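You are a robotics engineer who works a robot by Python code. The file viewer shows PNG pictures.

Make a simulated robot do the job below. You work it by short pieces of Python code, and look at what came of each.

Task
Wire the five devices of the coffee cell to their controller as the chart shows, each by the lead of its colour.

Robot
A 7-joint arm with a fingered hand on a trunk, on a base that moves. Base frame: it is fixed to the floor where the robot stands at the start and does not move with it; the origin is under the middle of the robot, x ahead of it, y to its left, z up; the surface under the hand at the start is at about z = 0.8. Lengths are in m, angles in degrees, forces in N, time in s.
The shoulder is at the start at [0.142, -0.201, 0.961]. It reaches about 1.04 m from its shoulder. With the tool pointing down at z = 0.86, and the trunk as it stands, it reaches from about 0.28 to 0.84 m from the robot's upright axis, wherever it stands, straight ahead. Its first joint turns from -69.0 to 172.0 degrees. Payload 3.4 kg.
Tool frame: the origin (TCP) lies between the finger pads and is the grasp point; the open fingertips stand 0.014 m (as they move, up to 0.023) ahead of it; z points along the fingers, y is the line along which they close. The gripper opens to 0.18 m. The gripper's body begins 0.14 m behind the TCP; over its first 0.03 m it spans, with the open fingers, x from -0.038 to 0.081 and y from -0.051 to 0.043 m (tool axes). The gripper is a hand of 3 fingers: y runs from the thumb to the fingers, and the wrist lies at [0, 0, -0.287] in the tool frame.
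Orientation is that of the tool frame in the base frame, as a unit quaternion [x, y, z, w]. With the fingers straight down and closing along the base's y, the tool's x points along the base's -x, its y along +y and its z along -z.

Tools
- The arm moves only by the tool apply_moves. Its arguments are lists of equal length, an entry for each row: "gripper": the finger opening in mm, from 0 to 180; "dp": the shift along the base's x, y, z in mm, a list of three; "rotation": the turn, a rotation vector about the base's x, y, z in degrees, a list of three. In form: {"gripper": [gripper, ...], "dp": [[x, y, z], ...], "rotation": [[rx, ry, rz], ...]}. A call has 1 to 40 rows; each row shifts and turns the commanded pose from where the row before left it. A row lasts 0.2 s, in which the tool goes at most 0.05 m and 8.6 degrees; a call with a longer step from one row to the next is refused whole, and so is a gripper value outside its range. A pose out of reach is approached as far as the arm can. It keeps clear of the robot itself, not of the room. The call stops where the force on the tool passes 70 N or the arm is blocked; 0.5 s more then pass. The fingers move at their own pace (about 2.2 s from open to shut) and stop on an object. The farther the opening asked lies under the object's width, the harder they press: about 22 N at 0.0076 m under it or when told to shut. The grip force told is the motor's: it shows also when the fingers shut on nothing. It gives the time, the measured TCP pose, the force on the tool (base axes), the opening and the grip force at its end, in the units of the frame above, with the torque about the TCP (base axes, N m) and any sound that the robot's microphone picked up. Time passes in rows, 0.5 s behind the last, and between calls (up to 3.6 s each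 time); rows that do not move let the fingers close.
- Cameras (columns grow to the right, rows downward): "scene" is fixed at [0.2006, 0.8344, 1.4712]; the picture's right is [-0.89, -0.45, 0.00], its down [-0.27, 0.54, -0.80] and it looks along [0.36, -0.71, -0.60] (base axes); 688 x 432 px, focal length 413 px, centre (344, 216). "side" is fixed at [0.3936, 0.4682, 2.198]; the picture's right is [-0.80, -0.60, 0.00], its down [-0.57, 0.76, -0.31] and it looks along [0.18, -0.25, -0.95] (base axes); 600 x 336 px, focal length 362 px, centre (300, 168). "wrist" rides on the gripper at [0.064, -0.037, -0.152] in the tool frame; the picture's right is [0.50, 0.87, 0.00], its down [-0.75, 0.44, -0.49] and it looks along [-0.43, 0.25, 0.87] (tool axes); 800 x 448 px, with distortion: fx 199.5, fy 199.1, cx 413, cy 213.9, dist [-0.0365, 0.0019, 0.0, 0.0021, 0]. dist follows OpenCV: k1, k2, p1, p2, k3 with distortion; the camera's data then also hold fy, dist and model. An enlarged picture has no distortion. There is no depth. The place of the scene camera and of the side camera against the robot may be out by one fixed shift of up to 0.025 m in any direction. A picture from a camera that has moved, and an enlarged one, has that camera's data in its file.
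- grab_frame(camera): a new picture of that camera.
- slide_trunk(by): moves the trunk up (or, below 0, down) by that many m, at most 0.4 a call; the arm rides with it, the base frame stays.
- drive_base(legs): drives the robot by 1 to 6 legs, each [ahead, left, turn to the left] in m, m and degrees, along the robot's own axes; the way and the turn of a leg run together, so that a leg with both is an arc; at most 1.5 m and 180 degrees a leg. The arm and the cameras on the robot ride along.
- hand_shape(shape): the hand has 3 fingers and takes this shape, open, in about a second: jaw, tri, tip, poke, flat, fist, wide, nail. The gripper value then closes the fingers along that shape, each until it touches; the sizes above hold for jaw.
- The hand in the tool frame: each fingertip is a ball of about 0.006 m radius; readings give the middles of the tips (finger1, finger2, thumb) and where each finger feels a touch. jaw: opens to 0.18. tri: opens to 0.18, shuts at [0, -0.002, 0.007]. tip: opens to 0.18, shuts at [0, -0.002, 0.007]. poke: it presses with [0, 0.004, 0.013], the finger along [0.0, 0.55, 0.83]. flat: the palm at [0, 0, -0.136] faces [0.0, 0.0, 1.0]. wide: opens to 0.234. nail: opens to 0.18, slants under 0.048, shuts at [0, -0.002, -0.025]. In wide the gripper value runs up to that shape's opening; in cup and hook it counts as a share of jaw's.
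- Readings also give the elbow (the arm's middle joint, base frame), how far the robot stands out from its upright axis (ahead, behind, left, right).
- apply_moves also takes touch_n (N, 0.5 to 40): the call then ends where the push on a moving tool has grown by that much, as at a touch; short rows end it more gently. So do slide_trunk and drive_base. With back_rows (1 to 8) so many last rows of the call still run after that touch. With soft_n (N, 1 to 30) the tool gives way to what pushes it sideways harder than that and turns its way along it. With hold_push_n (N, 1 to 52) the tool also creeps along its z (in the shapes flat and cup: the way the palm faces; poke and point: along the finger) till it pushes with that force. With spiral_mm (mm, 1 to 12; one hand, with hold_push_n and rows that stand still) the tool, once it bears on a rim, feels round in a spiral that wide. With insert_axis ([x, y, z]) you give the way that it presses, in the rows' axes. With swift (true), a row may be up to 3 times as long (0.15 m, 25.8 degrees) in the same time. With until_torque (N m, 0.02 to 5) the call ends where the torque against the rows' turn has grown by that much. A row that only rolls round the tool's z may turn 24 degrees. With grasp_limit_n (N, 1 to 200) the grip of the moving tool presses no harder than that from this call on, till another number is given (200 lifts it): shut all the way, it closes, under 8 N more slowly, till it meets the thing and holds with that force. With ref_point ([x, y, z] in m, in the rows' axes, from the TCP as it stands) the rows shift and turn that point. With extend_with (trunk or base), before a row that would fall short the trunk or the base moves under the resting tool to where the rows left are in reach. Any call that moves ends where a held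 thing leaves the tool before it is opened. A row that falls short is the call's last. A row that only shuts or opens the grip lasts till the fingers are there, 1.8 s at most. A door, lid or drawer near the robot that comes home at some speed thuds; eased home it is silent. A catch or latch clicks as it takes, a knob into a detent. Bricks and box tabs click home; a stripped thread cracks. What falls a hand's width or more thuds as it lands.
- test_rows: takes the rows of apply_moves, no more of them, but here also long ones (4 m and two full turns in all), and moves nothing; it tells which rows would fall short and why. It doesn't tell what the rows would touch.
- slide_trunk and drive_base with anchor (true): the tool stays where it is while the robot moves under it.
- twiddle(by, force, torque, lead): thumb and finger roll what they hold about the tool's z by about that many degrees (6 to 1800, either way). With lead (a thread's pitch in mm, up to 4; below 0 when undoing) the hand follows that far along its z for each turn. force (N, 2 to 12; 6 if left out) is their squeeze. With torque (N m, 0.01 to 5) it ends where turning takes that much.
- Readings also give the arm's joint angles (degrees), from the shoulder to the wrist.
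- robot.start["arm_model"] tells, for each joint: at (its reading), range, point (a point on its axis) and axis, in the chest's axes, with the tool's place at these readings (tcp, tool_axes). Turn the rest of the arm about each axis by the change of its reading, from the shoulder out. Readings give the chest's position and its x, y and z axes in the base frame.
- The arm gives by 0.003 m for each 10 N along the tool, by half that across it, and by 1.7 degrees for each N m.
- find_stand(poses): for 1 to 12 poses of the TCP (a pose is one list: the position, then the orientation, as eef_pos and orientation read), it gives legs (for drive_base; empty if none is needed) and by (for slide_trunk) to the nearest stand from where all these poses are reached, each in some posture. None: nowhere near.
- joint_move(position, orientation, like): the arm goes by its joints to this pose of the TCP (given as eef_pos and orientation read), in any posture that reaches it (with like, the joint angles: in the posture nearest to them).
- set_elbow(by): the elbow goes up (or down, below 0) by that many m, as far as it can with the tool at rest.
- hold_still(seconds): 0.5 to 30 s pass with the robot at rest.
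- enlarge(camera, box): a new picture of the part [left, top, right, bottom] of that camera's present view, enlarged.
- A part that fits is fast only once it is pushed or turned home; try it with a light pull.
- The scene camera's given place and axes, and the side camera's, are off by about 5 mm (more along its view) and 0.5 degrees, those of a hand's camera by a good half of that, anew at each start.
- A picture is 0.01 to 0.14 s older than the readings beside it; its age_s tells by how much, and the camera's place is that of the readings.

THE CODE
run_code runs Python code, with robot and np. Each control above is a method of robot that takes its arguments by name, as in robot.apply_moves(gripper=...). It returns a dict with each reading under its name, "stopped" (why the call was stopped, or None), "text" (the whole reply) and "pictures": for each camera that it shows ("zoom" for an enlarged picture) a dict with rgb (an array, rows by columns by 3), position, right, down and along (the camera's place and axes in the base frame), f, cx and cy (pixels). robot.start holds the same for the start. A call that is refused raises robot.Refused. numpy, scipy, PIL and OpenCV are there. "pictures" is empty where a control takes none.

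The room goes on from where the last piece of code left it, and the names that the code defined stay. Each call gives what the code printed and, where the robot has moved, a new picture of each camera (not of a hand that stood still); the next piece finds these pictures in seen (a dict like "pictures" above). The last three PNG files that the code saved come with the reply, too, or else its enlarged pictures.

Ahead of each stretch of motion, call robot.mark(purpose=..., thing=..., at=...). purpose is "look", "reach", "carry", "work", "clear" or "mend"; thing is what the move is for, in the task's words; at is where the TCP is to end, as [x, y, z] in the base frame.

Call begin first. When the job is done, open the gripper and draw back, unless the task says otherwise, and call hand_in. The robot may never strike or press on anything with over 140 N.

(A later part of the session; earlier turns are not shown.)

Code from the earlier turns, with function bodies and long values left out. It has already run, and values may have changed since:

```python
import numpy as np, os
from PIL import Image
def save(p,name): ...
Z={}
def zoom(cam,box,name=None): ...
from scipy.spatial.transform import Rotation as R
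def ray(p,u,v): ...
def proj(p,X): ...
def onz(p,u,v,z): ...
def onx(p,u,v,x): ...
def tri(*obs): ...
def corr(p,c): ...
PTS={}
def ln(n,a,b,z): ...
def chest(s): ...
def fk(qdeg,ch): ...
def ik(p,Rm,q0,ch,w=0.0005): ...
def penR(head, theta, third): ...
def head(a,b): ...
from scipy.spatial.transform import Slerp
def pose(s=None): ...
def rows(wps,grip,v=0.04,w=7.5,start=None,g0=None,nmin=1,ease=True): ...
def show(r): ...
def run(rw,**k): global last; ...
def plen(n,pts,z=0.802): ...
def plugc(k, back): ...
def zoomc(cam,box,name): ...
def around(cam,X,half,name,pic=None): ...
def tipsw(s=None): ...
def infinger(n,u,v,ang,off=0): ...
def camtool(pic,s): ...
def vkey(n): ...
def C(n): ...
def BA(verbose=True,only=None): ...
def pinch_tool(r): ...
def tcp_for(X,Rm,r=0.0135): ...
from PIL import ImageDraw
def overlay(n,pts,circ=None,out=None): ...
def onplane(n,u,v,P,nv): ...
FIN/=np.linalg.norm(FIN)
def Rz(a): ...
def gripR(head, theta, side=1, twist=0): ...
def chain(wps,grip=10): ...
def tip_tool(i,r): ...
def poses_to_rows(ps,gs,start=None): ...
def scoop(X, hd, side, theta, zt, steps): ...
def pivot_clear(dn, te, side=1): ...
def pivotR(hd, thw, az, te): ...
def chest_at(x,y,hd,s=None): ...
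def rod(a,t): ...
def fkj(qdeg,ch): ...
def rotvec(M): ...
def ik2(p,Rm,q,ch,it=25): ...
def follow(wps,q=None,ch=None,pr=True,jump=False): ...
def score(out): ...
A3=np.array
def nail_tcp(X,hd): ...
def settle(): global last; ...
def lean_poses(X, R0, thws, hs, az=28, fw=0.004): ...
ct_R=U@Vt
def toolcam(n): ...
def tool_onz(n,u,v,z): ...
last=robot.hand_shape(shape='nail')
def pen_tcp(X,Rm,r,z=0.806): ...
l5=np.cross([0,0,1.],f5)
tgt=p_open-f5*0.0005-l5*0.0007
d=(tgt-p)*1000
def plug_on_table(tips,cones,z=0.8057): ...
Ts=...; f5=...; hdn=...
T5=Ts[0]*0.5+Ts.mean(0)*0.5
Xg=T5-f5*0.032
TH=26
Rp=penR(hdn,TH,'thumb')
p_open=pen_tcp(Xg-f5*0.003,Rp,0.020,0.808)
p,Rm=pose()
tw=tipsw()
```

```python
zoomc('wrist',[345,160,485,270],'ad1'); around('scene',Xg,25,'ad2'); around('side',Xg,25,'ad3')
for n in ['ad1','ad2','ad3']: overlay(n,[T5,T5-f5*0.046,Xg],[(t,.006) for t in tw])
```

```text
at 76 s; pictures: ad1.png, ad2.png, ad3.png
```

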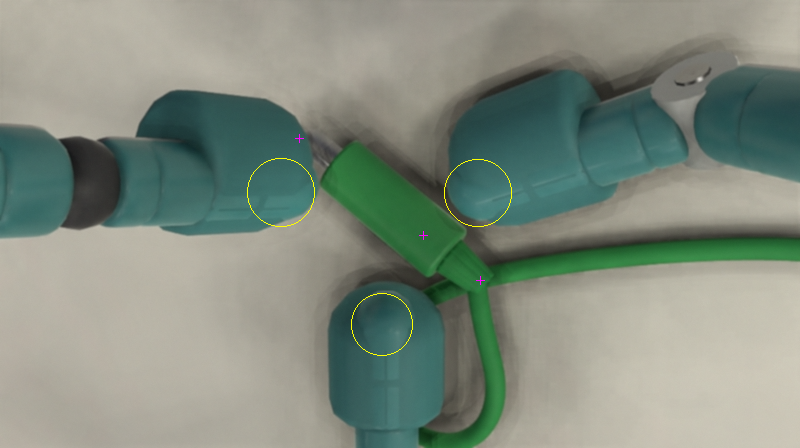

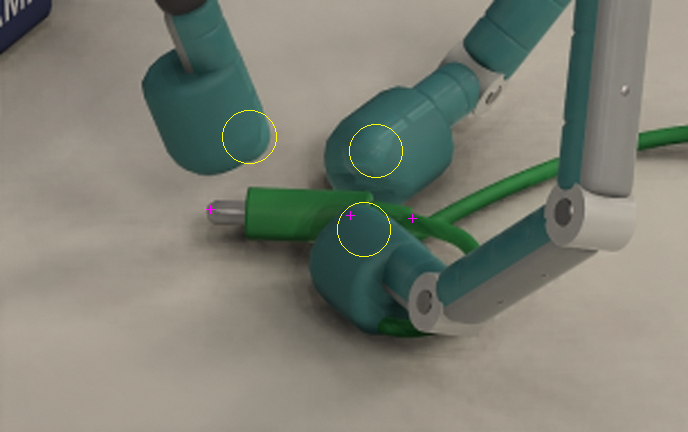

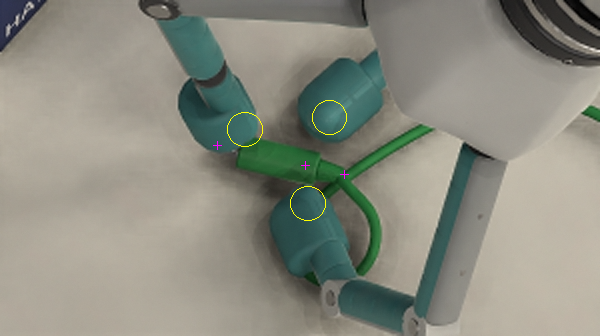

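```python
Ts,f5,hdn=plug_on_table([('ad1',303,136),('ad2',208,212)],[('ad1',485,284),('ad2',415,218)]); T5=Ts[0]*0.6+Ts[1]*0.4; print(T5,hdn)
Xg=T5-f5*0.0232; Rv=gripR(hdn,0)
def nail_tcp2(X,Rm,z): return A3([X[0],X[1],z])-Rm@A3([0,-0.0044,-0.0247])
robot.mark(purpose="mend",thing="green lead, undo the loop",at=[float(x) for x in nail_tcp2(Xg,Rv,0.806)])
p,Rm=pose(); Rmid=Slerp([0,1],R.from_matrix([Rm,Rv]))([0.08,0.95]).as_matrix()
rw=rows([(p+[0,0,0.014],Rmid[0]),(nail_tcp2(Xg,Rv,0.828),Rmid[1]),(nail_tcp2(Xg,Rv,0.812),Rv)],27,v=0.008); print(robot.test_rows(**rw)['text'])
run(rw); settle(); tw=tipsw()
```

```text
tips [[0.7073, -0.1213], [0.7073, -0.1191]] len [0.0467 0.0471]
[ 0.7073 -0.1204  0.8057] 23.07498377050907
every row is in reach
fingertips at the last pose, as now bent (base frame): [[0.707, -0.136, 0.814], [0.676, -0.149, 0.814], [0.68, -0.115, 0.814]]
clock: 80.0
eef_pos: [0.6882, -0.1342, 0.7897]
orientation: [0.98, 0.198, 0.002, -0.002]
ft_force: [-0.1, 0.6, -0.3]
moment: [0.0, 0.0, 0.0]
opening: 0.0273
grasp_force: 0.0
shape: nail
fingertips: [[0.0169, 0.0104, -0.0252], [-0.017, 0.0101, -0.0248], [-0.0001, -0.0193, -0.0252]]
joint angles: [-35.9, 135.5, 49.1, 54.8, -62.2, 86.7, -110.5]
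elbow: [0.3267, -0.1775, 1.0879]
joints allow a turn about the tool's z of: [290.0, -60.0]
trunk travel left (down, up): [-0.074, 0.468]
robot x, y, heading: [-0.0832, 0.2728, 0.2]
stands out: [0.858, 0.264, 0.257, 0.549]
chest position: [0.0482, 0.2662, 0.9672]
chest axes: [[0.9078, 0.0041, -0.4193], [-0.0021, 1.0, 0.0053], [0.4193, -0.004, 0.9078]]
at 80 s; pictures: scene, wrist, side
```

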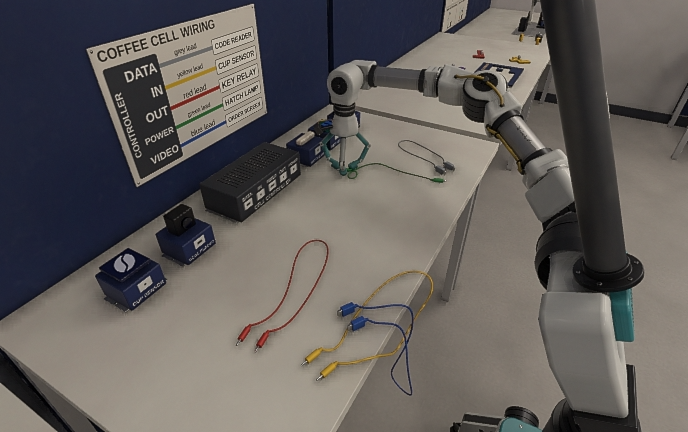

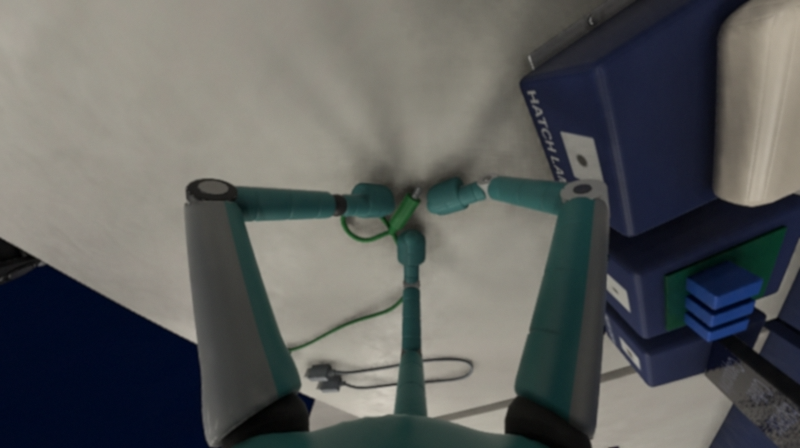

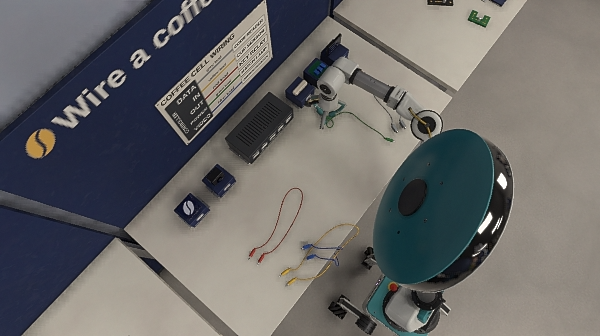

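```python
zoomc('wrist',[345,160,485,270],'ae1')
overlay('ae1',[T5,T5-f5*0.046,Xg],[(t,.006) for t in tw]); print(Rv.T@(Xg-pose()[0]),tw)
```

```text
[-0.0005 -0.0044 -0.0166] [[ 0.7077 -0.1365  0.8143]
 [ 0.6764 -0.1494  0.8138]
 [ 0.6805 -0.1158  0.8144]]
at 80 s; pictures: ae1.png
```

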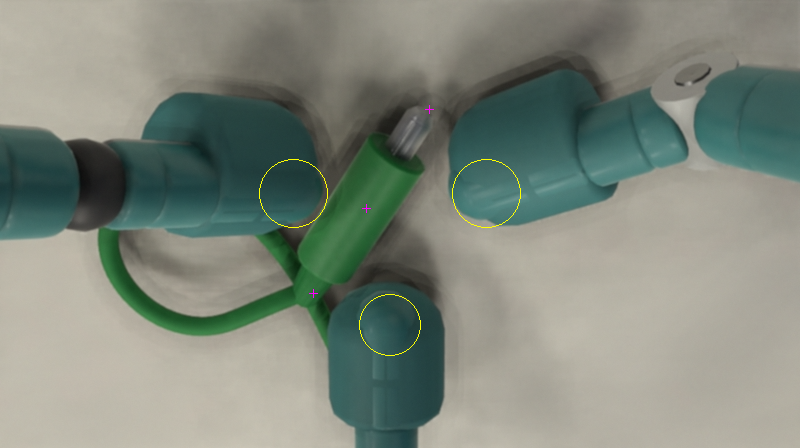

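```python
ct_p=A3([0.064,-0.0368,-0.1517])
def overlay_t(n,pts=(),circ=(),out=None):
    im=Image.fromarray(Z[n]['rgb']).copy(); d=ImageDraw.Draw(im); c=toolcam(n)
    for X in pts:
        u,v=proj(c,A3(X)); d.line([u-4,v,u+4,v],fill=(255,0,255)); d.line([u,v-4,u,v+4],fill=(255,0,255))
    for X,r in circ:
        X=A3(X); u,v=proj(c,X); rr=r*c['f']/((X-c['position'])@c['along']); d.ellipse([u-rr,v-rr,u+rr,v+rr],outline=(255,255,0))
    im.save((out or n)+'.png')
def cam_tool_pose(n):
    # tool pose implied by the camera pose of a wrist picture
    q=Z[n]; Rc=np.stack([q['right'],q['down'],q['along']],1); U,_,Vt=np.linalg.svd(Rc); Rm=(U@Vt)@ct_R.T
    return q['position']-Rm@ct_p,Rm
pc,Rc_=cam_tool_pose('ae1'); print(pc,pose()[0],np.degrees(rotvec(Rc_@pose()[1].T)))
overlay_t('ae1',[],[(t,.006) for t in last['fingertips']])
zt=pose()[0][2]-0.8057
print(tool_onz('ae1',421,108,zt),tool_onz('ae1',304,299,zt))
```

```text
[ 0.6877 -0.133   0.7889] [ 0.6882 -0.1334  0.7891] [ 0.0014 -0.0759  0.0701]
[ 22.543  -5.324 -16.6  ] [-25.1631  -4.78   -16.6   ]
at 80 s; pictures: ae1.png
```

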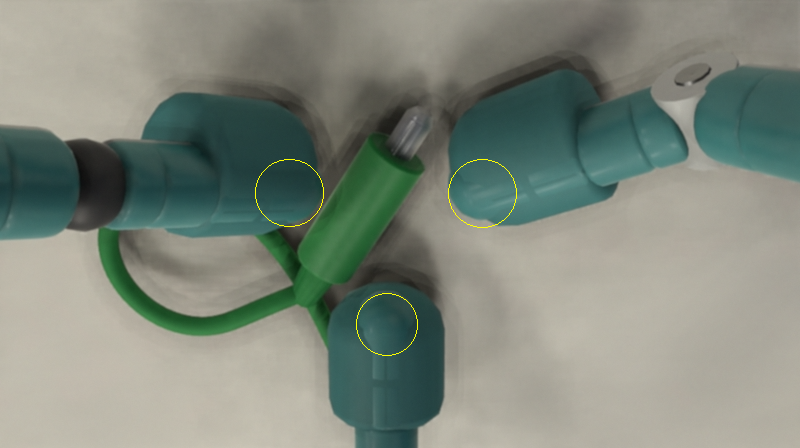

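```python
p,Rm=pose(); d=Rm@A3([-0.7,-0.3,0])
dz=[-2,-2,-1.5,-1.3,-1,-1]
last=robot.apply_moves(gripper=[27.]*len(dz),dp=[[d[0]/2*(i<2),d[1]/2*(i<2),z] for i,z in enumerate(dz)],rotation=[[0,0,0]]*len(dz),touch_n=2.5); print(last['stopped'],last['eef_pos'],last.get('touch'))
run(dict(gripper=[0.,0.,0.],dp=[[0,0,0]]*3,rotation=[[0,0,0]]*3),grasp_limit_n=5,hold_push_n=3)
p,Rm=pose(); HS=100
w=[(p+[0,0,0.02],Rm),(nail_tcp([.665,-.125,.875],-20),gripR(-20,0)),(nail_tcp([.63,-.10,.885],-100),gripR(-100,0)),(nail_tcp([.61,-.05,.885],-180),gripR(-180,0)),(nail_tcp([.615,-.005,.85],-255),gripR(-255,0)),(nail_tcp([.615,0.0,.813],HS),gripR(HS,0))]
rw=rows(w,0,v=0.018,w=8); print(len(rw['dp']),robot.test_rows(**{k:v[:40] for k,v in rw.items()})['text'])
```

```text
stopped in row 6: the force on the tool changed by as much as was asked; the commanded pose now lies on the row's line, as far along as the tool got [0.6879, -0.1331, 0.7823] [None, None, [-0.0004, -0.0191, -0.0181]]
clock: 84.8
eef_pos: [0.6877, -0.1339, 0.7809]
orientation: [0.98, 0.197, 0.003, -0.004]
ft_force: [-1.2, -0.2, 2.5]
mean force: [-1.19, 0.21, 2.71]
moment: [-0.01, 0.02, -0.01]
opening: 0.0155
grasp_force: 5.1
shape: nail
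fingertips: [[0.0099, 0.0076, -0.0256], [-0.0095, 0.0068, -0.0259], [-0.0005, -0.013, -0.0265]]
touch: [[0.0096, 0.0027, -0.0255], [-0.0095, 0.0028, -0.0257], [-0.0002, -0.0102, -0.0233]]
joint angles: [-36.5, 135.3, 48.9, 55.2, -62.2, 85.8, -110.4]
elbow: [0.3246, -0.184, 1.0843]
joints allow a turn about the tool's z of: [290.0, -60.0]
trunk travel left (down, up): [-0.074, 0.468]
robot x, y, heading: [-0.0832, 0.2728, 0.2]
stands out: [0.854, 0.264, 0.257, 0.549]
chest position: [0.0477, 0.2666, 0.9673]
chest axes: [[0.9081, 0.0039, -0.4188], [-0.002, 1.0, 0.0049], [0.4188, -0.0036, 0.9081]]
40 would fall short: row 37, 38, 39 (row 37: joint 2, 7 at its end (1 is at the shoulder); short by 0.006 m and 6.0 degrees; another posture of the arm reaches the last pose; with extend_with the robot looks for a place from which the rows are in reach)
fingertips at the last pose, as now bent (base frame): [[0.624, 0.013, 0.814], [0.627, -0.007, 0.814], [0.606, -0.001, 0.814]]
at 85 s; pictures: scene, wrist, side
```

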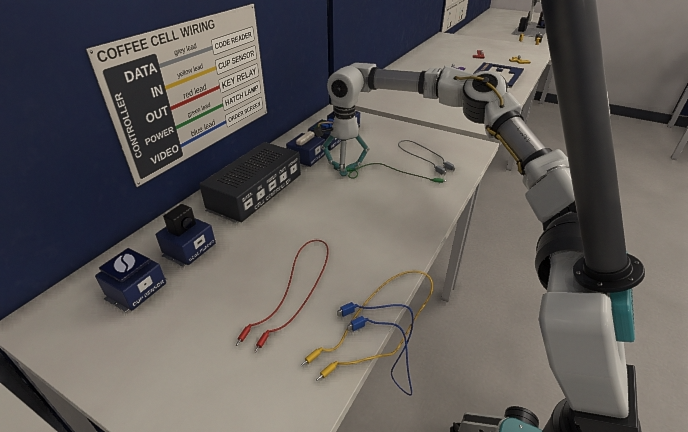

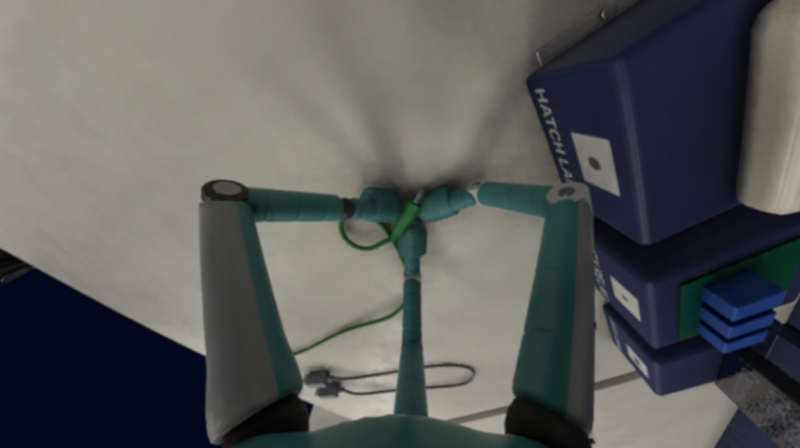

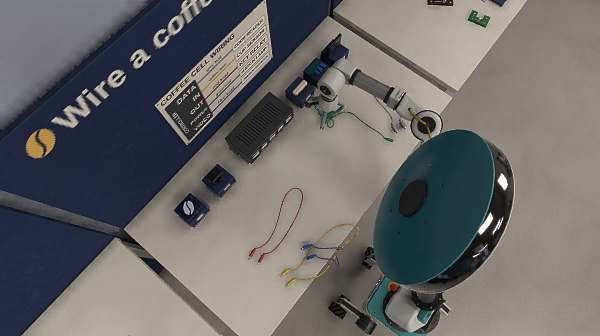

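```python
p,Rm=pose(); HS=118
w=[(p+[0,0,0.02],Rm),(nail_tcp([.665,-.125,.875],-20),gripR(-20,0)),(nail_tcp([.63,-.10,.885],-95),gripR(-95,0)),(nail_tcp([.605,-.055,.885],-170),gripR(-170,0)),(nail_tcp([.60,-.015,.85],-236),gripR(-236,0)),(nail_tcp([.60,-0.01,.813],HS),gripR(HS,0))]
rw=rows(w,0,v=0.018,w=8); t=robot.test_rows(**rw); print(len(rw['dp']),t['text'])
if 'every row' in t['text']: run(rw)
```

```text
38 every row is in reach
fingertips at the last pose, as now bent (base frame): [[0.605, 0.005, 0.813], [0.614, -0.013, 0.814], [0.592, -0.014, 0.813]]
clock: 93.0
eef_pos: [0.6029, -0.0066, 0.7871]
orientation: [0.514, 0.858, 0.004, 0.003]
ft_force: [0.4, 0.7, -0.7]
moment: [0.01, -0.02, 0.03]
opening: 0.0148
grasp_force: 5.1
shape: nail
fingertips: [[0.011, 0.0067, -0.026], [-0.0099, 0.0064, -0.0251], [-0.0005, -0.013, -0.0265]]
touch: [[0.0111, 0.0033, -0.0251], [-0.009, 0.003, -0.0254], [-0.0006, -0.0095, -0.0264]]
joint angles: [-16.6, 141.7, 26.8, 86.3, -49.6, 69.8, 171.5]
elbow: [0.2846, -0.156, 1.1795]
joints allow a turn about the tool's z of: [0.0, -350.0]
trunk travel left (down, up): [-0.074, 0.468]
robot x, y, heading: [-0.0832, 0.2728, 0.2]
stands out: [0.76, 0.264, 0.257, 0.517]
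chest position: [0.0478, 0.267, 0.9687]
chest axes: [[0.9098, 0.0038, -0.4149], [-0.002, 1.0, 0.0046], [0.415, -0.0034, 0.9098]]
at 93 s; pictures: scene, wrist, side
```

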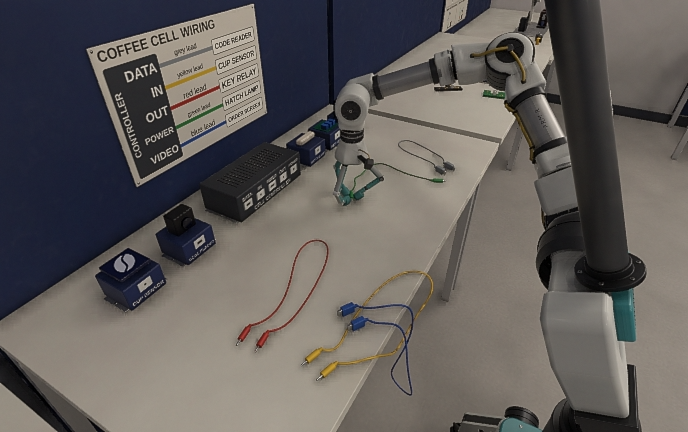

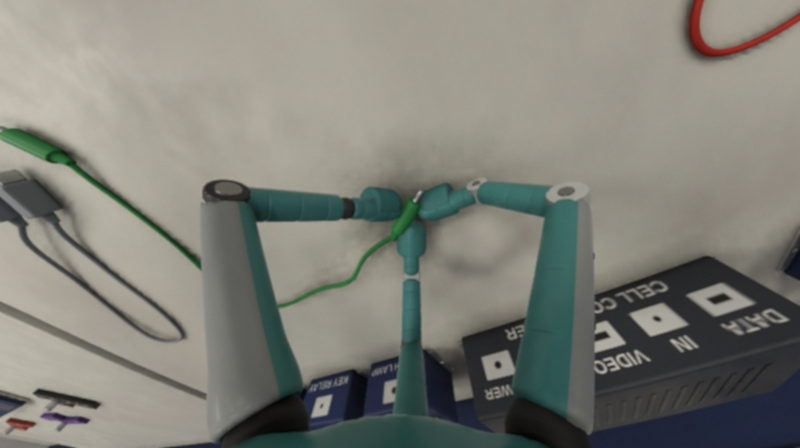

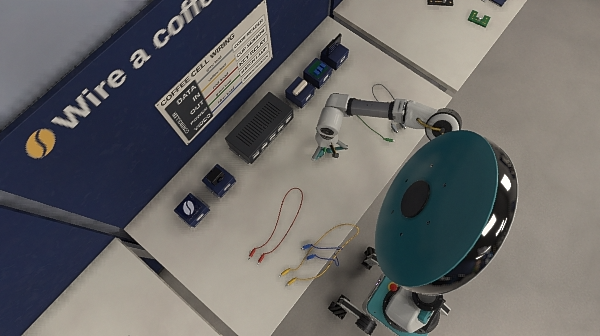

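```python
dz=[-1.5,-1.5,-1.3,-1.2,-1]
last=robot.apply_moves(gripper=[0.]*len(dz),dp=[[0,0,z] for z in dz],rotation=[[0,0,0]]*len(dz),touch_n=2); print(last['stopped'],last['eef_pos'])
p,Rm=pose(); Xc=p+Rm@A3([0,-0.0033,-0.0255]); print(Xc)
last=robot.apply_moves(gripper=[21.,28.,28.,28.,28.],dp=[[0,0,0],[0,0,1],[0,0,6],[0,0,10],[0,0,6]],rotation=[[0,0,0]]*5,grasp_limit_n=200)
p,Rm=pose(); zt=Rm[:,2]
spin=[8,16]+[23.5]*10+[11]; print(sum(spin))
rw=dict(gripper=[28.]*len(spin),dp=[[0,0,0]]*len(spin),rotation=[list(-zt*s) for s in spin]); print(robot.test_rows(**rw)['text'])
run(rw); settle()
```

```text
stopped in row 5: the force on the tool changed by as much as was asked; the commanded pose now lies on the row's line, as far along as the tool got [0.6025, -0.0071, 0.7821]
[ 0.5994 -0.0088  0.8076]
270.0
every row is in reach
fingertips at the last pose, as now bent (base frame): [[0.624, -0.009, 0.83], [0.592, -0.025, 0.83], [0.593, 0.011, 0.83]]
clock: 100.1
eef_pos: [0.6019, -0.0061, 0.8043]
orientation: [0.97, 0.244, 0.001, -0.001]
ft_force: [0.0, -0.4, 0.0]
moment: [-0.01, 0.04, 0.03]
opening: 0.0286
grasp_force: 0.0
shape: nail
fingertips: [[0.0181, 0.0113, -0.025], [-0.0182, 0.0093, -0.0251], [0.0001, -0.0212, -0.0256]]
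joint angles: [-32.2, 130.9, 58.9, 83.2, -68.8, 87.9, -90.4]
elbow: [0.2974, -0.2031, 1.0959]
joints allow a turn about the tool's z of: [270.0, -80.0]
trunk travel left (down, up): [-0.076, 0.466]
robot x, y, heading: [-0.0832, 0.2728, 0.2]
stands out: [0.774, 0.264, 0.257, 0.561]
chest position: [0.0482, 0.2662, 0.967]
chest axes: [[0.9084, 0.0039, -0.418], [-0.002, 1.0, 0.0049], [0.4181, -0.0036, 0.9084]]
at 101 s; pictures: scene, wrist, side
```

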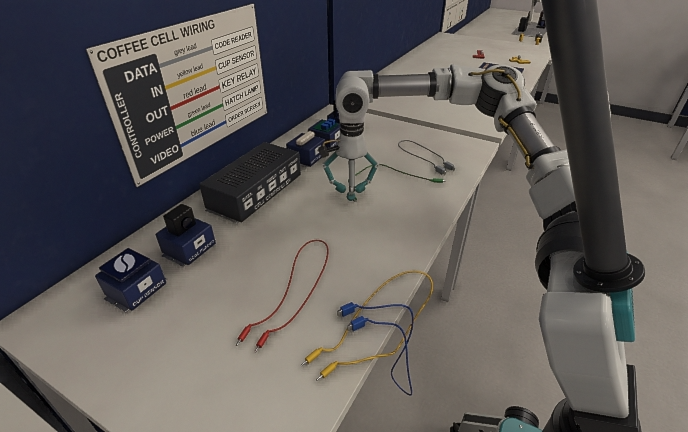

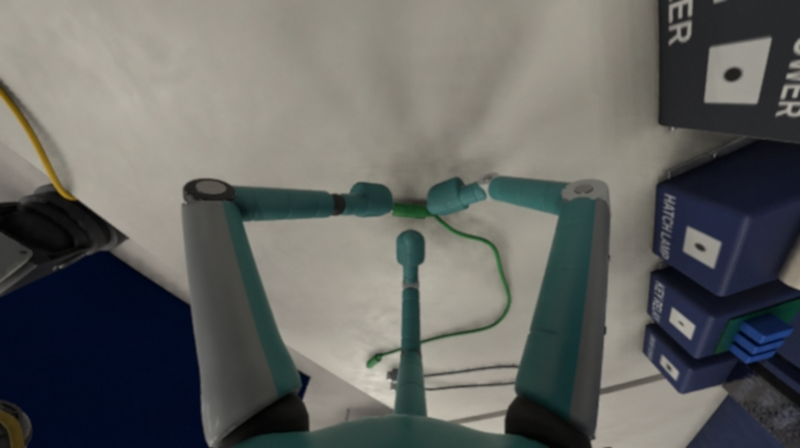

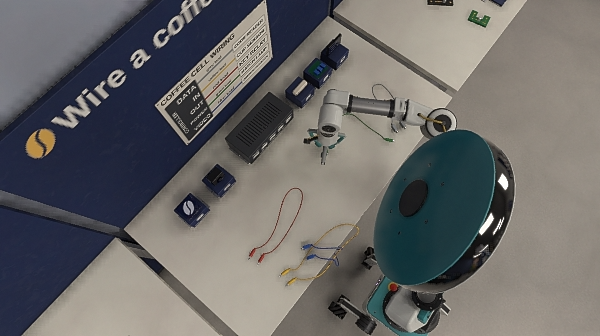

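```python
tw=tipsw(); X0=A3([Xc[0],Xc[1],0.8057])
around('wrist',X0,80,'af1'); around('scene',X0,30,'af2'); around('side',X0,25,'af3')
for n in ['af1','af2','af3']: overlay(n,[X0],[(t,.006) for t in tw])
```

```text
at 101 s; pictures: af1.png, af2.png, af3.png
```

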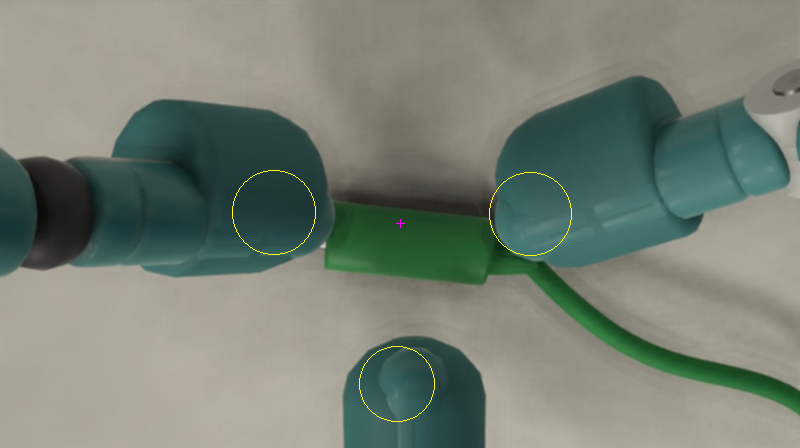

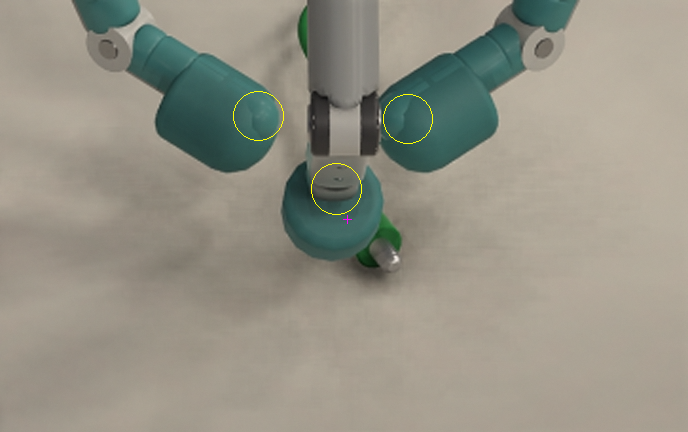

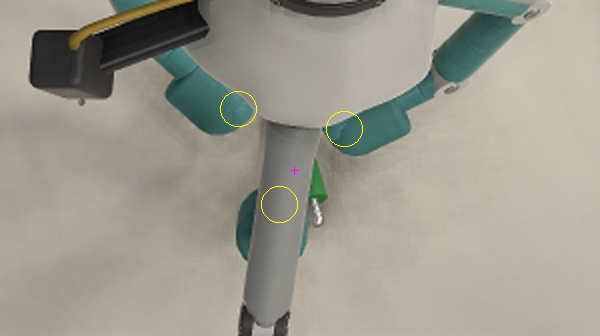

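```python
pc,Rc_=cam_tool_pose('af1'); print(pc,pose()[0],np.degrees(rotvec(Rc_@pose()[1].T)),seen['wrist']['position'],Z['af1']['position'])
overlay_t('af1',[],[(t,.006) for t in last['fingertips']])
p,Rm=pose(); zt=p[2]-0.8057
F=tool_onz('af1',329,235,zt)/1000; B=tool_onz('af1',490,251,zt)/1000; print(F,B,np.linalg.norm(F-B))
for pp,RR in [(p,Rm),(pc,Rc_)]:
    Fw=pp+RR@F; Bw=pp+RR@B; f5=(Fw-Bw)/np.linalg.norm(Fw-Bw); print(Fw+f5*0.009,np.degrees(np.arctan2(f5[1],f5[0])))
print(onz(C('af2'),393,265,.8057),onz(C('af3'),318,225,.8057))
```

```text
[ 0.6034 -0.008   0.805 ] [ 0.6021 -0.0059  0.8046] [ 0.0065 -0.1405  0.1269] [0.6412 0.0544 0.9571] [0.6412 0.0544 0.9571]
[-0.0119 -0.011  -0.0011] [-0.0006  0.015  -0.0011] 0.028322584212004745
[0.5794 0.0037 0.8057] 141.70882074002537
[0.5806 0.0016 0.806 ] 141.83557385657213
[0.5811 0.0033 0.8057] [0.5812 0.0026 0.8057]
at 101 s; pictures: af1.png
```

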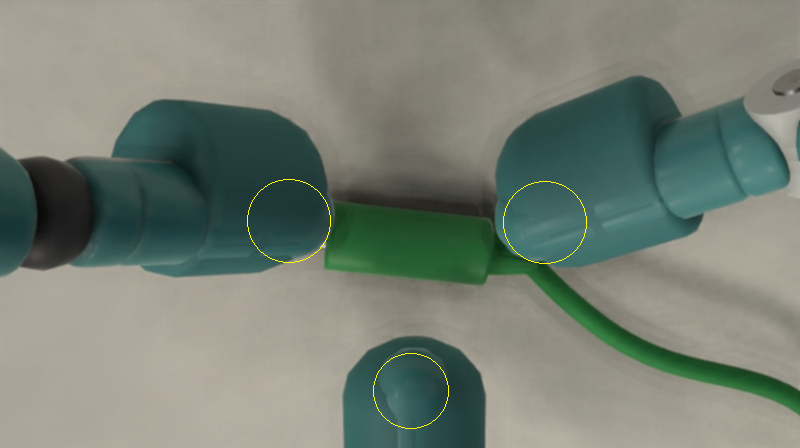

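```python
T5=A3([0.5806,0.0028,0.8057]); hdn=141.8; f5=A3([np.cos(np.radians(hdn)),np.sin(np.radians(hdn)),0]); l5=np.cross([0,0,1.],f5)
Xg=T5-f5*0.032; TH=28; Rp=penR(hdn,TH,'thumb'); p_open=pen_tcp(Xg-f5*0.003,Rp,0.020,0.808)
robot.mark(purpose="reach",thing="green lead, first plug",at=[float(x) for x in p_open])
rw=rows([(p_open+[0,0,0.016],Rp),(p_open+[0,0,0.005],Rp)],28,v=0.008,w=7); print(robot.test_rows(**rw)['text'])
last=robot.apply_moves(**rw); settle(); tw=tipsw(); print(last['eef_pos'],p_open,tw)
```

```text
every row is in reach
fingertips at the last pose, as now bent (base frame): [[0.621, -0.007, 0.813], [0.598, -0.035, 0.813], [0.588, -0.004, 0.828]]
[0.5918, -0.0092, 0.7956] [ 0.592  -0.0062  0.7908] [[ 0.6202 -0.0084  0.8122]
 [ 0.5964 -0.0359  0.8132]
 [ 0.5868 -0.0051  0.8282]]
at 103 s; pictures: scene, wrist, side
```

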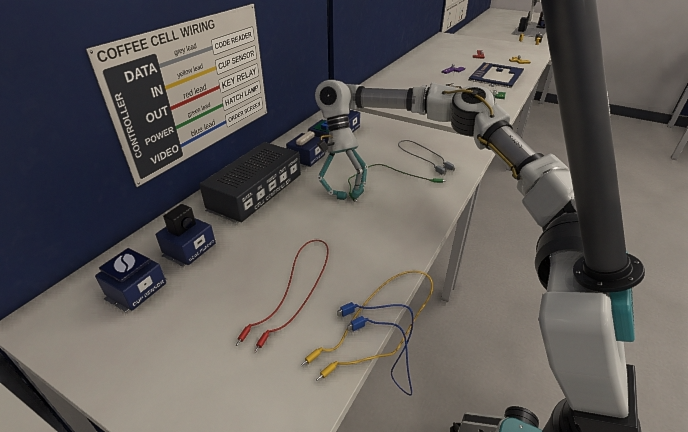

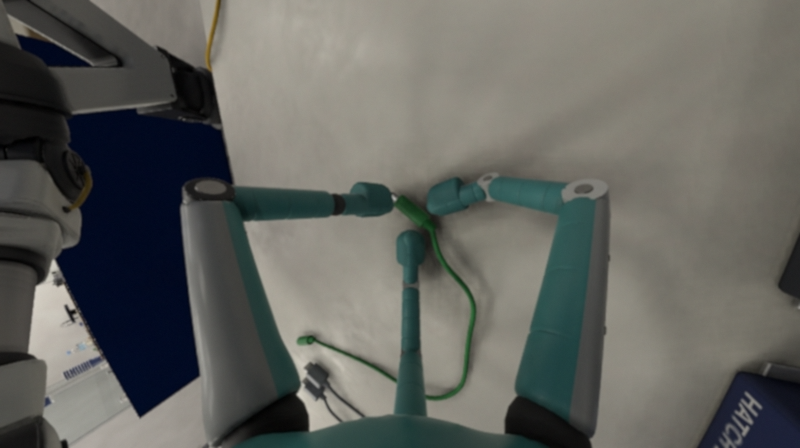

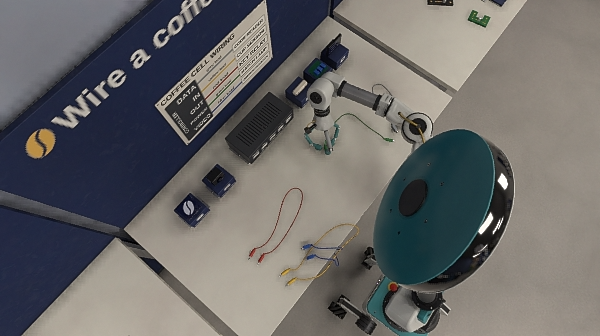

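```python
def tool_ontable(n,u,v,z=0.8057,ps=None):
    p,Rm=ps or pose(); o,d=ray(toolcam(n),u,v); o=p+Rm@o; d=Rm@d; return o+d*(z-o[2])/d[2]
def to_tool(X): p,Rm=pose(); return (np.atleast_2d(X)-p)@Rm
zoomc('wrist',[345,160,485,270],'ag1'); around('scene',Xg,25,'ag2')
overlay_t('ag1',to_tool([T5,T5-f5*0.046,Xg]),[(t,.006) for t in last['fingertips']]); overlay('ag2',[T5,Xg],[(t,.006) for t in tw])
print(cam_tool_pose('ag1')[0])
```

```text
[ 0.5926 -0.0083  0.7964]
at 103 s; pictures: ag1.png, ag2.png
```

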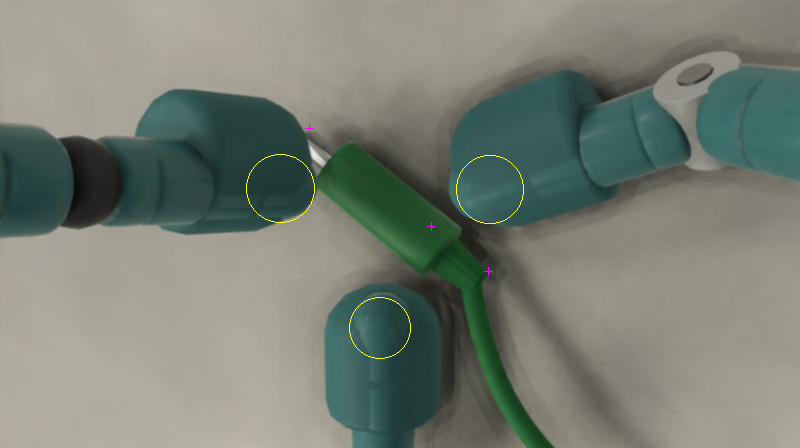

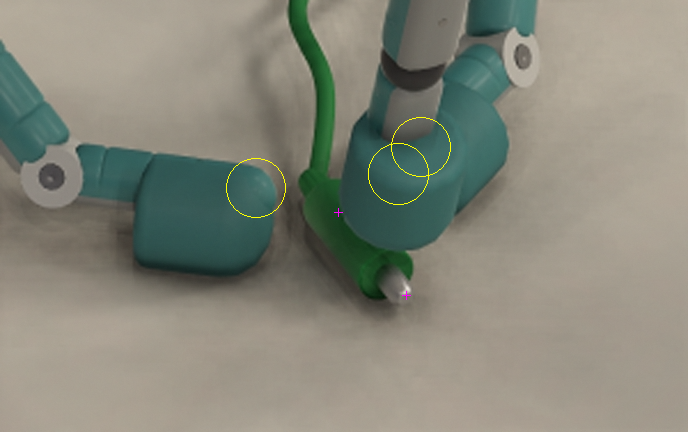

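```python
F=tool_ontable('ag1',338,165); B=tool_ontable('ag1',472,281); fo=(F-B)/np.linalg.norm(F-B); print(F,B,np.linalg.norm(F-B),np.degrees(np.arctan2(fo[1],fo[0])))
Xg=F-fo*0.023; p,Rm=pose(); tgt=pen_tcp(Xg-fo*0.003,Rm,0.0205,0.808); d=(tgt-p)*1000; print(d, d@f5, d@l5)
dz=[-1.5,-1.5,-1.3,-1.2,-1]
last=robot.apply_moves(gripper=[28.]*len(dz),dp=[[d[0]/2*(i<2),d[1]/2*(i<2),z] for i,z in enumerate(dz)],rotation=[[0,0,0]]*len(dz),touch_n=2.5); print(last['stopped'],last['eef_pos'],last.get('touch'),last['ft_force'])
run(dict(gripper=[23.,18.,13.,0.,0.,0.,0.],dp=[[0,0,-.8],[0,0,-.7],[0,0,-.5],[0,0,0],[0,0,0],[0,0,0],[0,0,0]],rotation=[[0,0,0]]*7),grasp_limit_n=8); tw=tipsw(); print(tw)
```

```text
[ 0.5863 -0.0048  0.8057] [ 0.6134 -0.0277  0.8057] 0.03546622010275726 139.68000268892186
[-2.0703  0.4616 -4.5056] 1.9124252925410719 0.9175604628516036
stopped in row 5: the force on the tool changed by as much as was asked; the commanded pose now lies on the row's line, as far along as the tool got [0.5909, -0.008, 0.7908] [[0.0228, 0.0171, -0.0206], [-0.0232, 0.0171, -0.0192], None] [0.1, 0.4, 2.4]
clock: 107.5
eef_pos: [0.5912, -0.0073, 0.7887]
orientation: [0.871, 0.424, -0.108, -0.221]
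ft_force: [0.3, 0.1, 0.8]
mean force: [0.35, 0.01, 1.11]
moment: [-0.01, -0.01, 0.0]
opening: 0.0146
grasp_force: 7.9
shape: nail
fingertips: [[0.0111, 0.004, -0.0266], [-0.0113, 0.0043, -0.0261], [-0.0001, -0.0103, -0.0293]]
touch: [[0.0057, 0.0046, -0.021], [-0.0053, 0.0066, -0.0206], [0.0, -0.0093, -0.022]]
joint angles: [-46.8, 135.6, 62.6, 57.9, -50.3, 104.2, -130.3]
elbow: [0.3452, -0.1759, 1.0401]
joints allow a turn about the tool's z of: [310.0, -40.0]
trunk travel left (down, up): [-0.075, 0.468]
robot x, y, heading: [-0.0832, 0.2728, 0.2]
stands out: [0.837, 0.264, 0.257, 0.535]
chest position: [0.0484, 0.2661, 0.967]
chest axes: [[0.9083, 0.0039, -0.4183], [-0.002, 1.0, 0.005], [0.4183, -0.0037, 0.9083]]
[[ 0.6108 -0.0085  0.8102]
 [ 0.597  -0.0262  0.8096]
 [ 0.595  -0.0104  0.8194]]
at 108 s; pictures: scene, wrist, side
```

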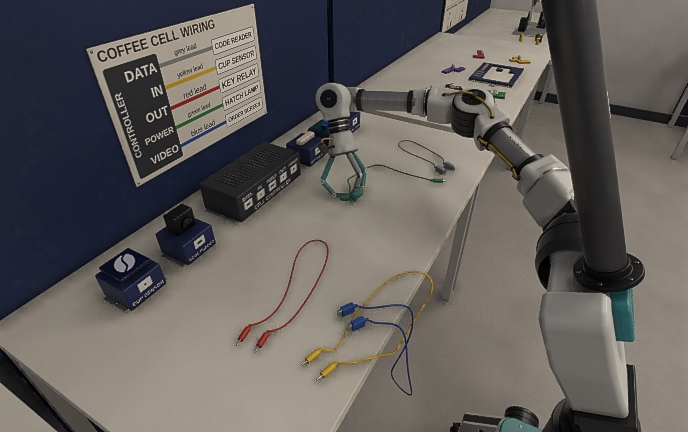

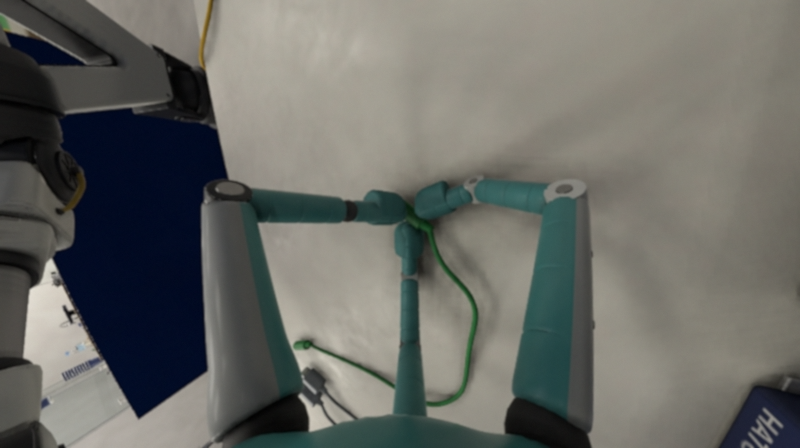

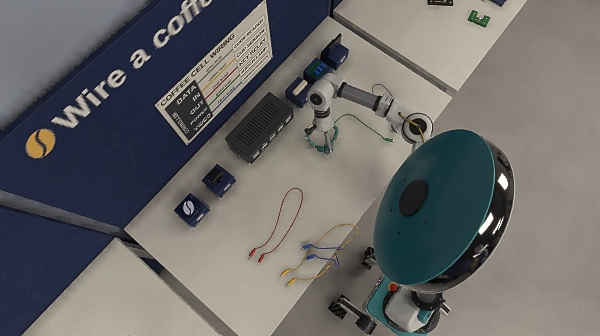

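```python
zoomc('wrist',[345,160,485,270],'ah1'); around('scene',Xg,25,'ah2'); around('side',Xg,22,'ah3')
overlay_t('ah1',[],[(t,.006) for t in last['fingertips']]); overlay('ah2',[T5],[(t,.006) for t in tw]); overlay('ah3',[T5],[(t,.006) for t in tw])
```

```text
at 108 s; pictures: ah1.png, ah2.png, ah3.png
```

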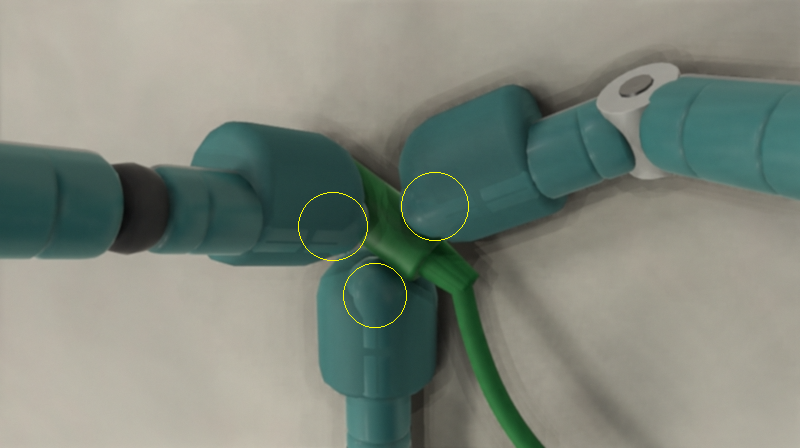

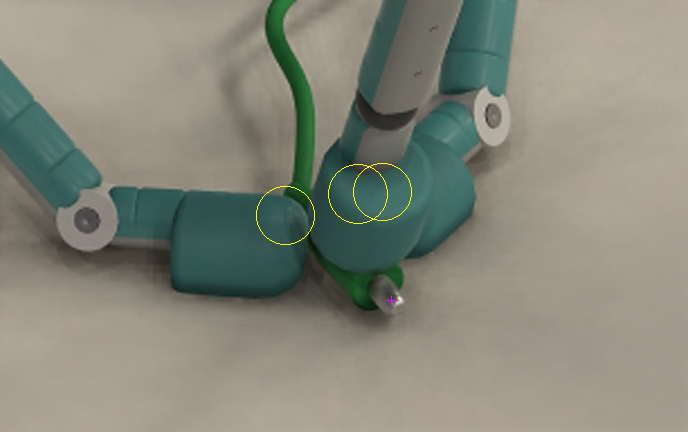

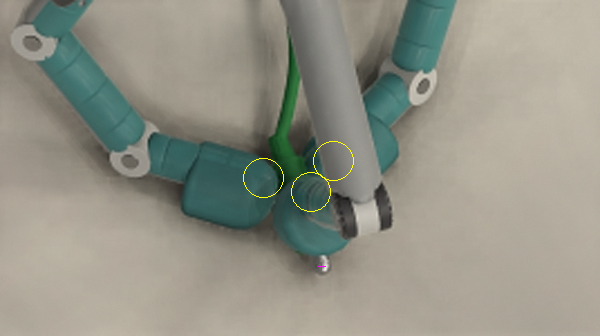

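```python
robot.mark(purpose="carry",thing="green lead, first plug to HATCH LAMP",at=[float(x) for x in PTS['LAMP']-FIN*0.0])
dz=[1,2,3,4,5,5,5,3]
run(dict(gripper=[0.]*len(dz),dp=[[0,0,z] for z in dz],rotation=[[0,0,0]]*len(dz))); tw=tipsw(); print(tw)
```

```text
clock: 109.6
eef_pos: [0.5917, -0.0084, 0.8161]
orientation: [0.871, 0.424, -0.108, -0.221]
ft_force: [0.0, -0.1, -1.0]
moment: [0.02, 0.04, -0.01]
opening: 0.0138
grasp_force: 8.2
shape: nail
fingertips: [[0.0111, 0.004, -0.0266], [-0.0111, 0.0039, -0.0259], [-0.0003, -0.0094, -0.0282]]
touch: [[0.0058, 0.005, -0.0208], [-0.0048, 0.0053, -0.0208], [0.0002, -0.0083, -0.0216]]
joint angles: [-44.5, 136.4, 62.4, 56.7, -49.4, 106.7, -130.0]
elbow: [0.3452, -0.1735, 1.0523]
joints allow a turn about the tool's z of: [310.0, -40.0]
trunk travel left (down, up): [-0.075, 0.468]
robot x, y, heading: [-0.0832, 0.2728, 0.2]
stands out: [0.838, 0.265, 0.257, 0.531]
chest position: [0.0486, 0.2661, 0.9669]
chest axes: [[0.9082, 0.0039, -0.4184], [-0.002, 1.0, 0.005], [0.4184, -0.0037, 0.9082]]
[[ 0.6113 -0.0096  0.8376]
 [ 0.5973 -0.0269  0.837 ]
 [ 0.5956 -0.0118  0.8454]]
at 110 s; pictures: scene, wrist, side
```

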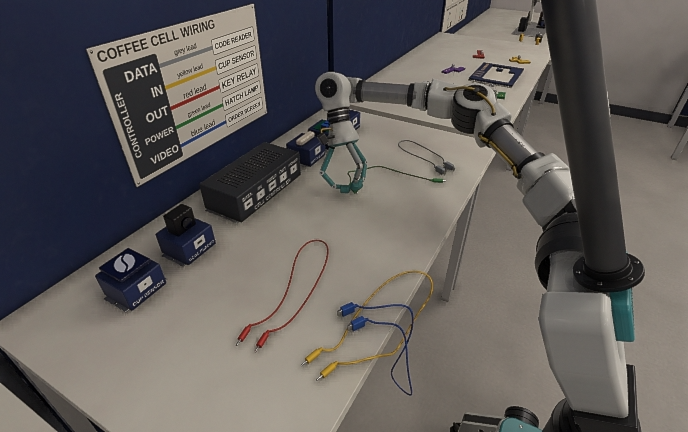

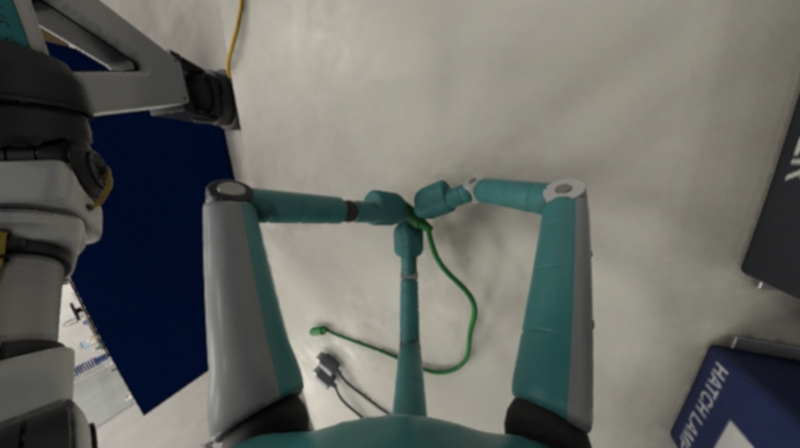

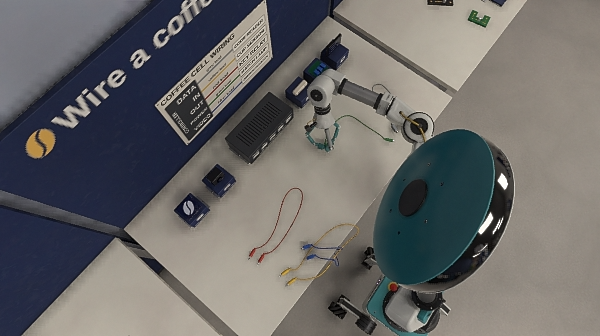

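```python
zoomc('wrist',[345,160,485,270],'ai1'); around('scene',tw.mean(0)-[0,0,.01],25,'ai2'); around('side',tw.mean(0),22,'ai3')
overlay_t('ai1',[],[(t,.006) for t in last['fingertips']]); overlay('ai2',[T5],[(t,.006) for t in tw]); overlay('ai3',[T5],[(t,.006) for t in tw])
```

```text
at 110 s; pictures: ai1.png, ai2.png, ai3.png
```

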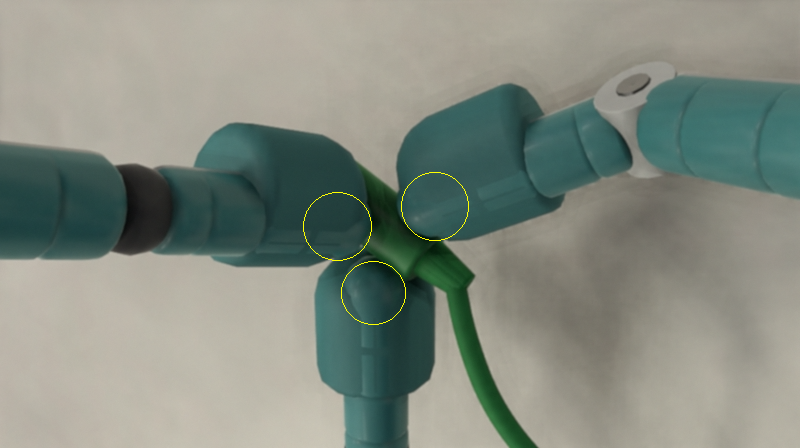

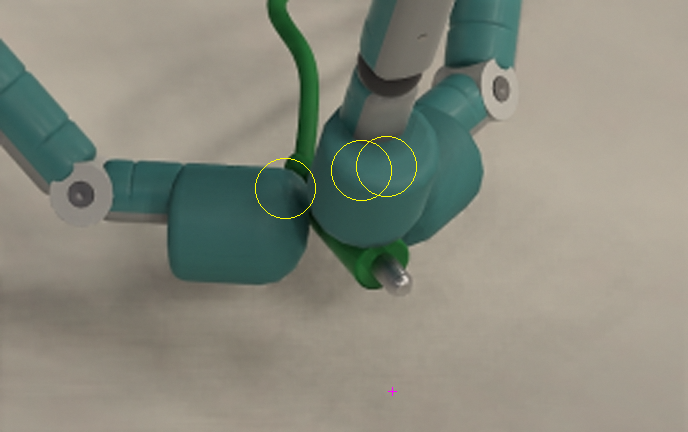

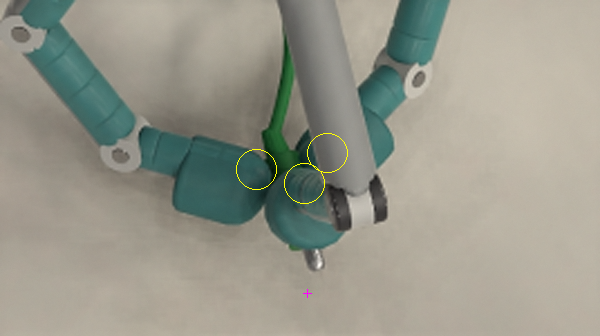

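```python
def wristw(n):
    # wrist picture with the camera placed by the tool reading
    p,Rm=pose(); q=toolcam(n); q=dict(q); q['position']=p+Rm@q['position']
    for k in ['right','down','along']: q[k]=Rm@q[k]
    return q
Tt,r1=tri((C('ai2'),403,287),(C('ai3'),317,268)); Ct,r2=tri((wristw('ai1'),466,283),(C('ai2'),296,170),(C('ai3'),273,134))
print(Tt,r1,Ct,r2,np.linalg.norm(Tt-Ct)); a=to_tool([Tt,Ct]); print(a*1000); ax=(a[0]-a[1])/np.linalg.norm(a[0]-a[1]); print(ax,np.degrees(np.arcsin(ax[2])))
```

```text
[0.5791 0.0031 0.8317] [0.2, 0.2] [ 0.6151 -0.024   0.8328] [1.2, 1.0, 0.6] 0.04513233904201009
[[  1.2355 -22.4125  -5.5584]
 [  2.1044  16.6877 -28.0828]]
[-0.0193 -0.8663  0.4991] 29.938805767263656
at 110 s; pictures: none, as the robot has not moved
```

```python
run(dict(gripper=[0.]*5,dp=[[0,0,0]]*5,rotation=[[0,0,0]]*5),grasp_limit_n=14); tw=tipsw()
```

```text
clock: 110.6
eef_pos: [0.5918, -0.0084, 0.8162]
orientation: [0.871, 0.424, -0.108, -0.221]
ft_force: [0.1, 0.6, -0.6]
mean force: [-0.14, 0.08, -0.28]
moment: [0.03, -0.01, -0.02]
opening: 0.0121
grasp_force: 14.3
shape: nail
fingertips: [[0.0106, 0.003, -0.0261], [-0.0107, 0.0025, -0.0259], [-0.0002, -0.0066, -0.0305]]
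touch: [[0.0046, 0.0043, -0.0215], [-0.0061, 0.0049, -0.0208], [0.0, -0.0044, -0.0227]]
joint angles: [-44.5, 136.4, 62.4, 56.7, -49.4, 106.7, -130.0]
elbow: [0.3452, -0.1735, 1.0523]
joints allow a turn about the tool's z of: [310.0, -40.0]
trunk travel left (down, up): [-0.075, 0.468]
robot x, y, heading: [-0.0832, 0.2728, 0.2]
stands out: [0.837, 0.264, 0.257, 0.531]
chest position: [0.0486, 0.2661, 0.9669]
chest axes: [[0.9083, 0.0039, -0.4184], [-0.002, 1.0, 0.005], [0.4184, -0.0037, 0.9082]]
at 111 s; pictures: scene, wrist, side
```

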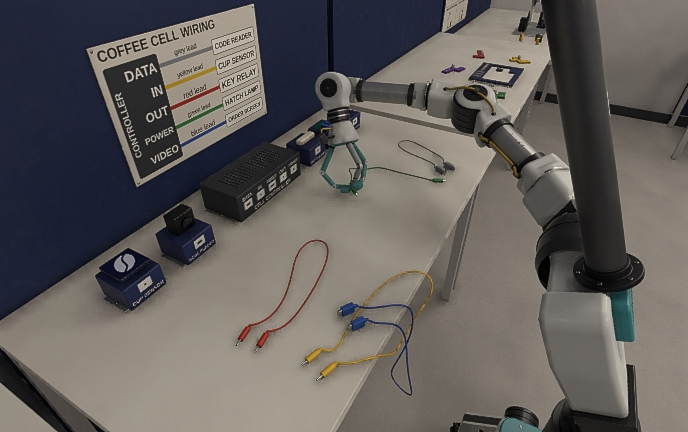

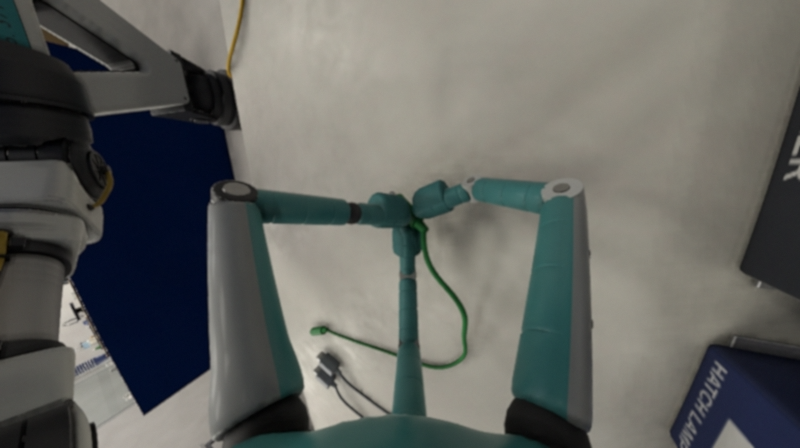

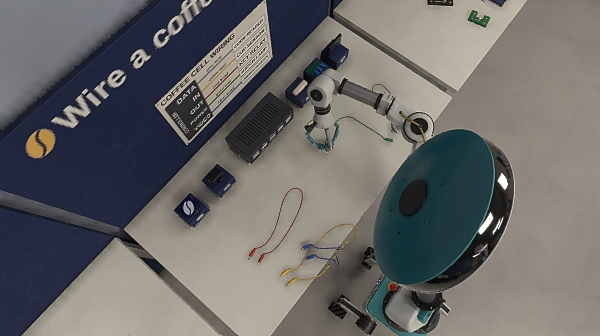

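```python
zoomc('wrist',[345,160,485,270],'aj1'); around('scene',tw.mean(0)-[0,0,.01],25,'aj2'); around('side',tw.mean(0),22,'aj3')
overlay_t('aj1',to_tool([Ct]),[(t,.006) for t in last['fingertips']]); overlay('aj2',[Tt,Ct],[(t,.006) for t in tw]); overlay('aj3',[Tt,Ct],[(t,.006) for t in tw])
```

```text
at 111 s; pictures: aj1.png, aj2.png, aj3.png
```

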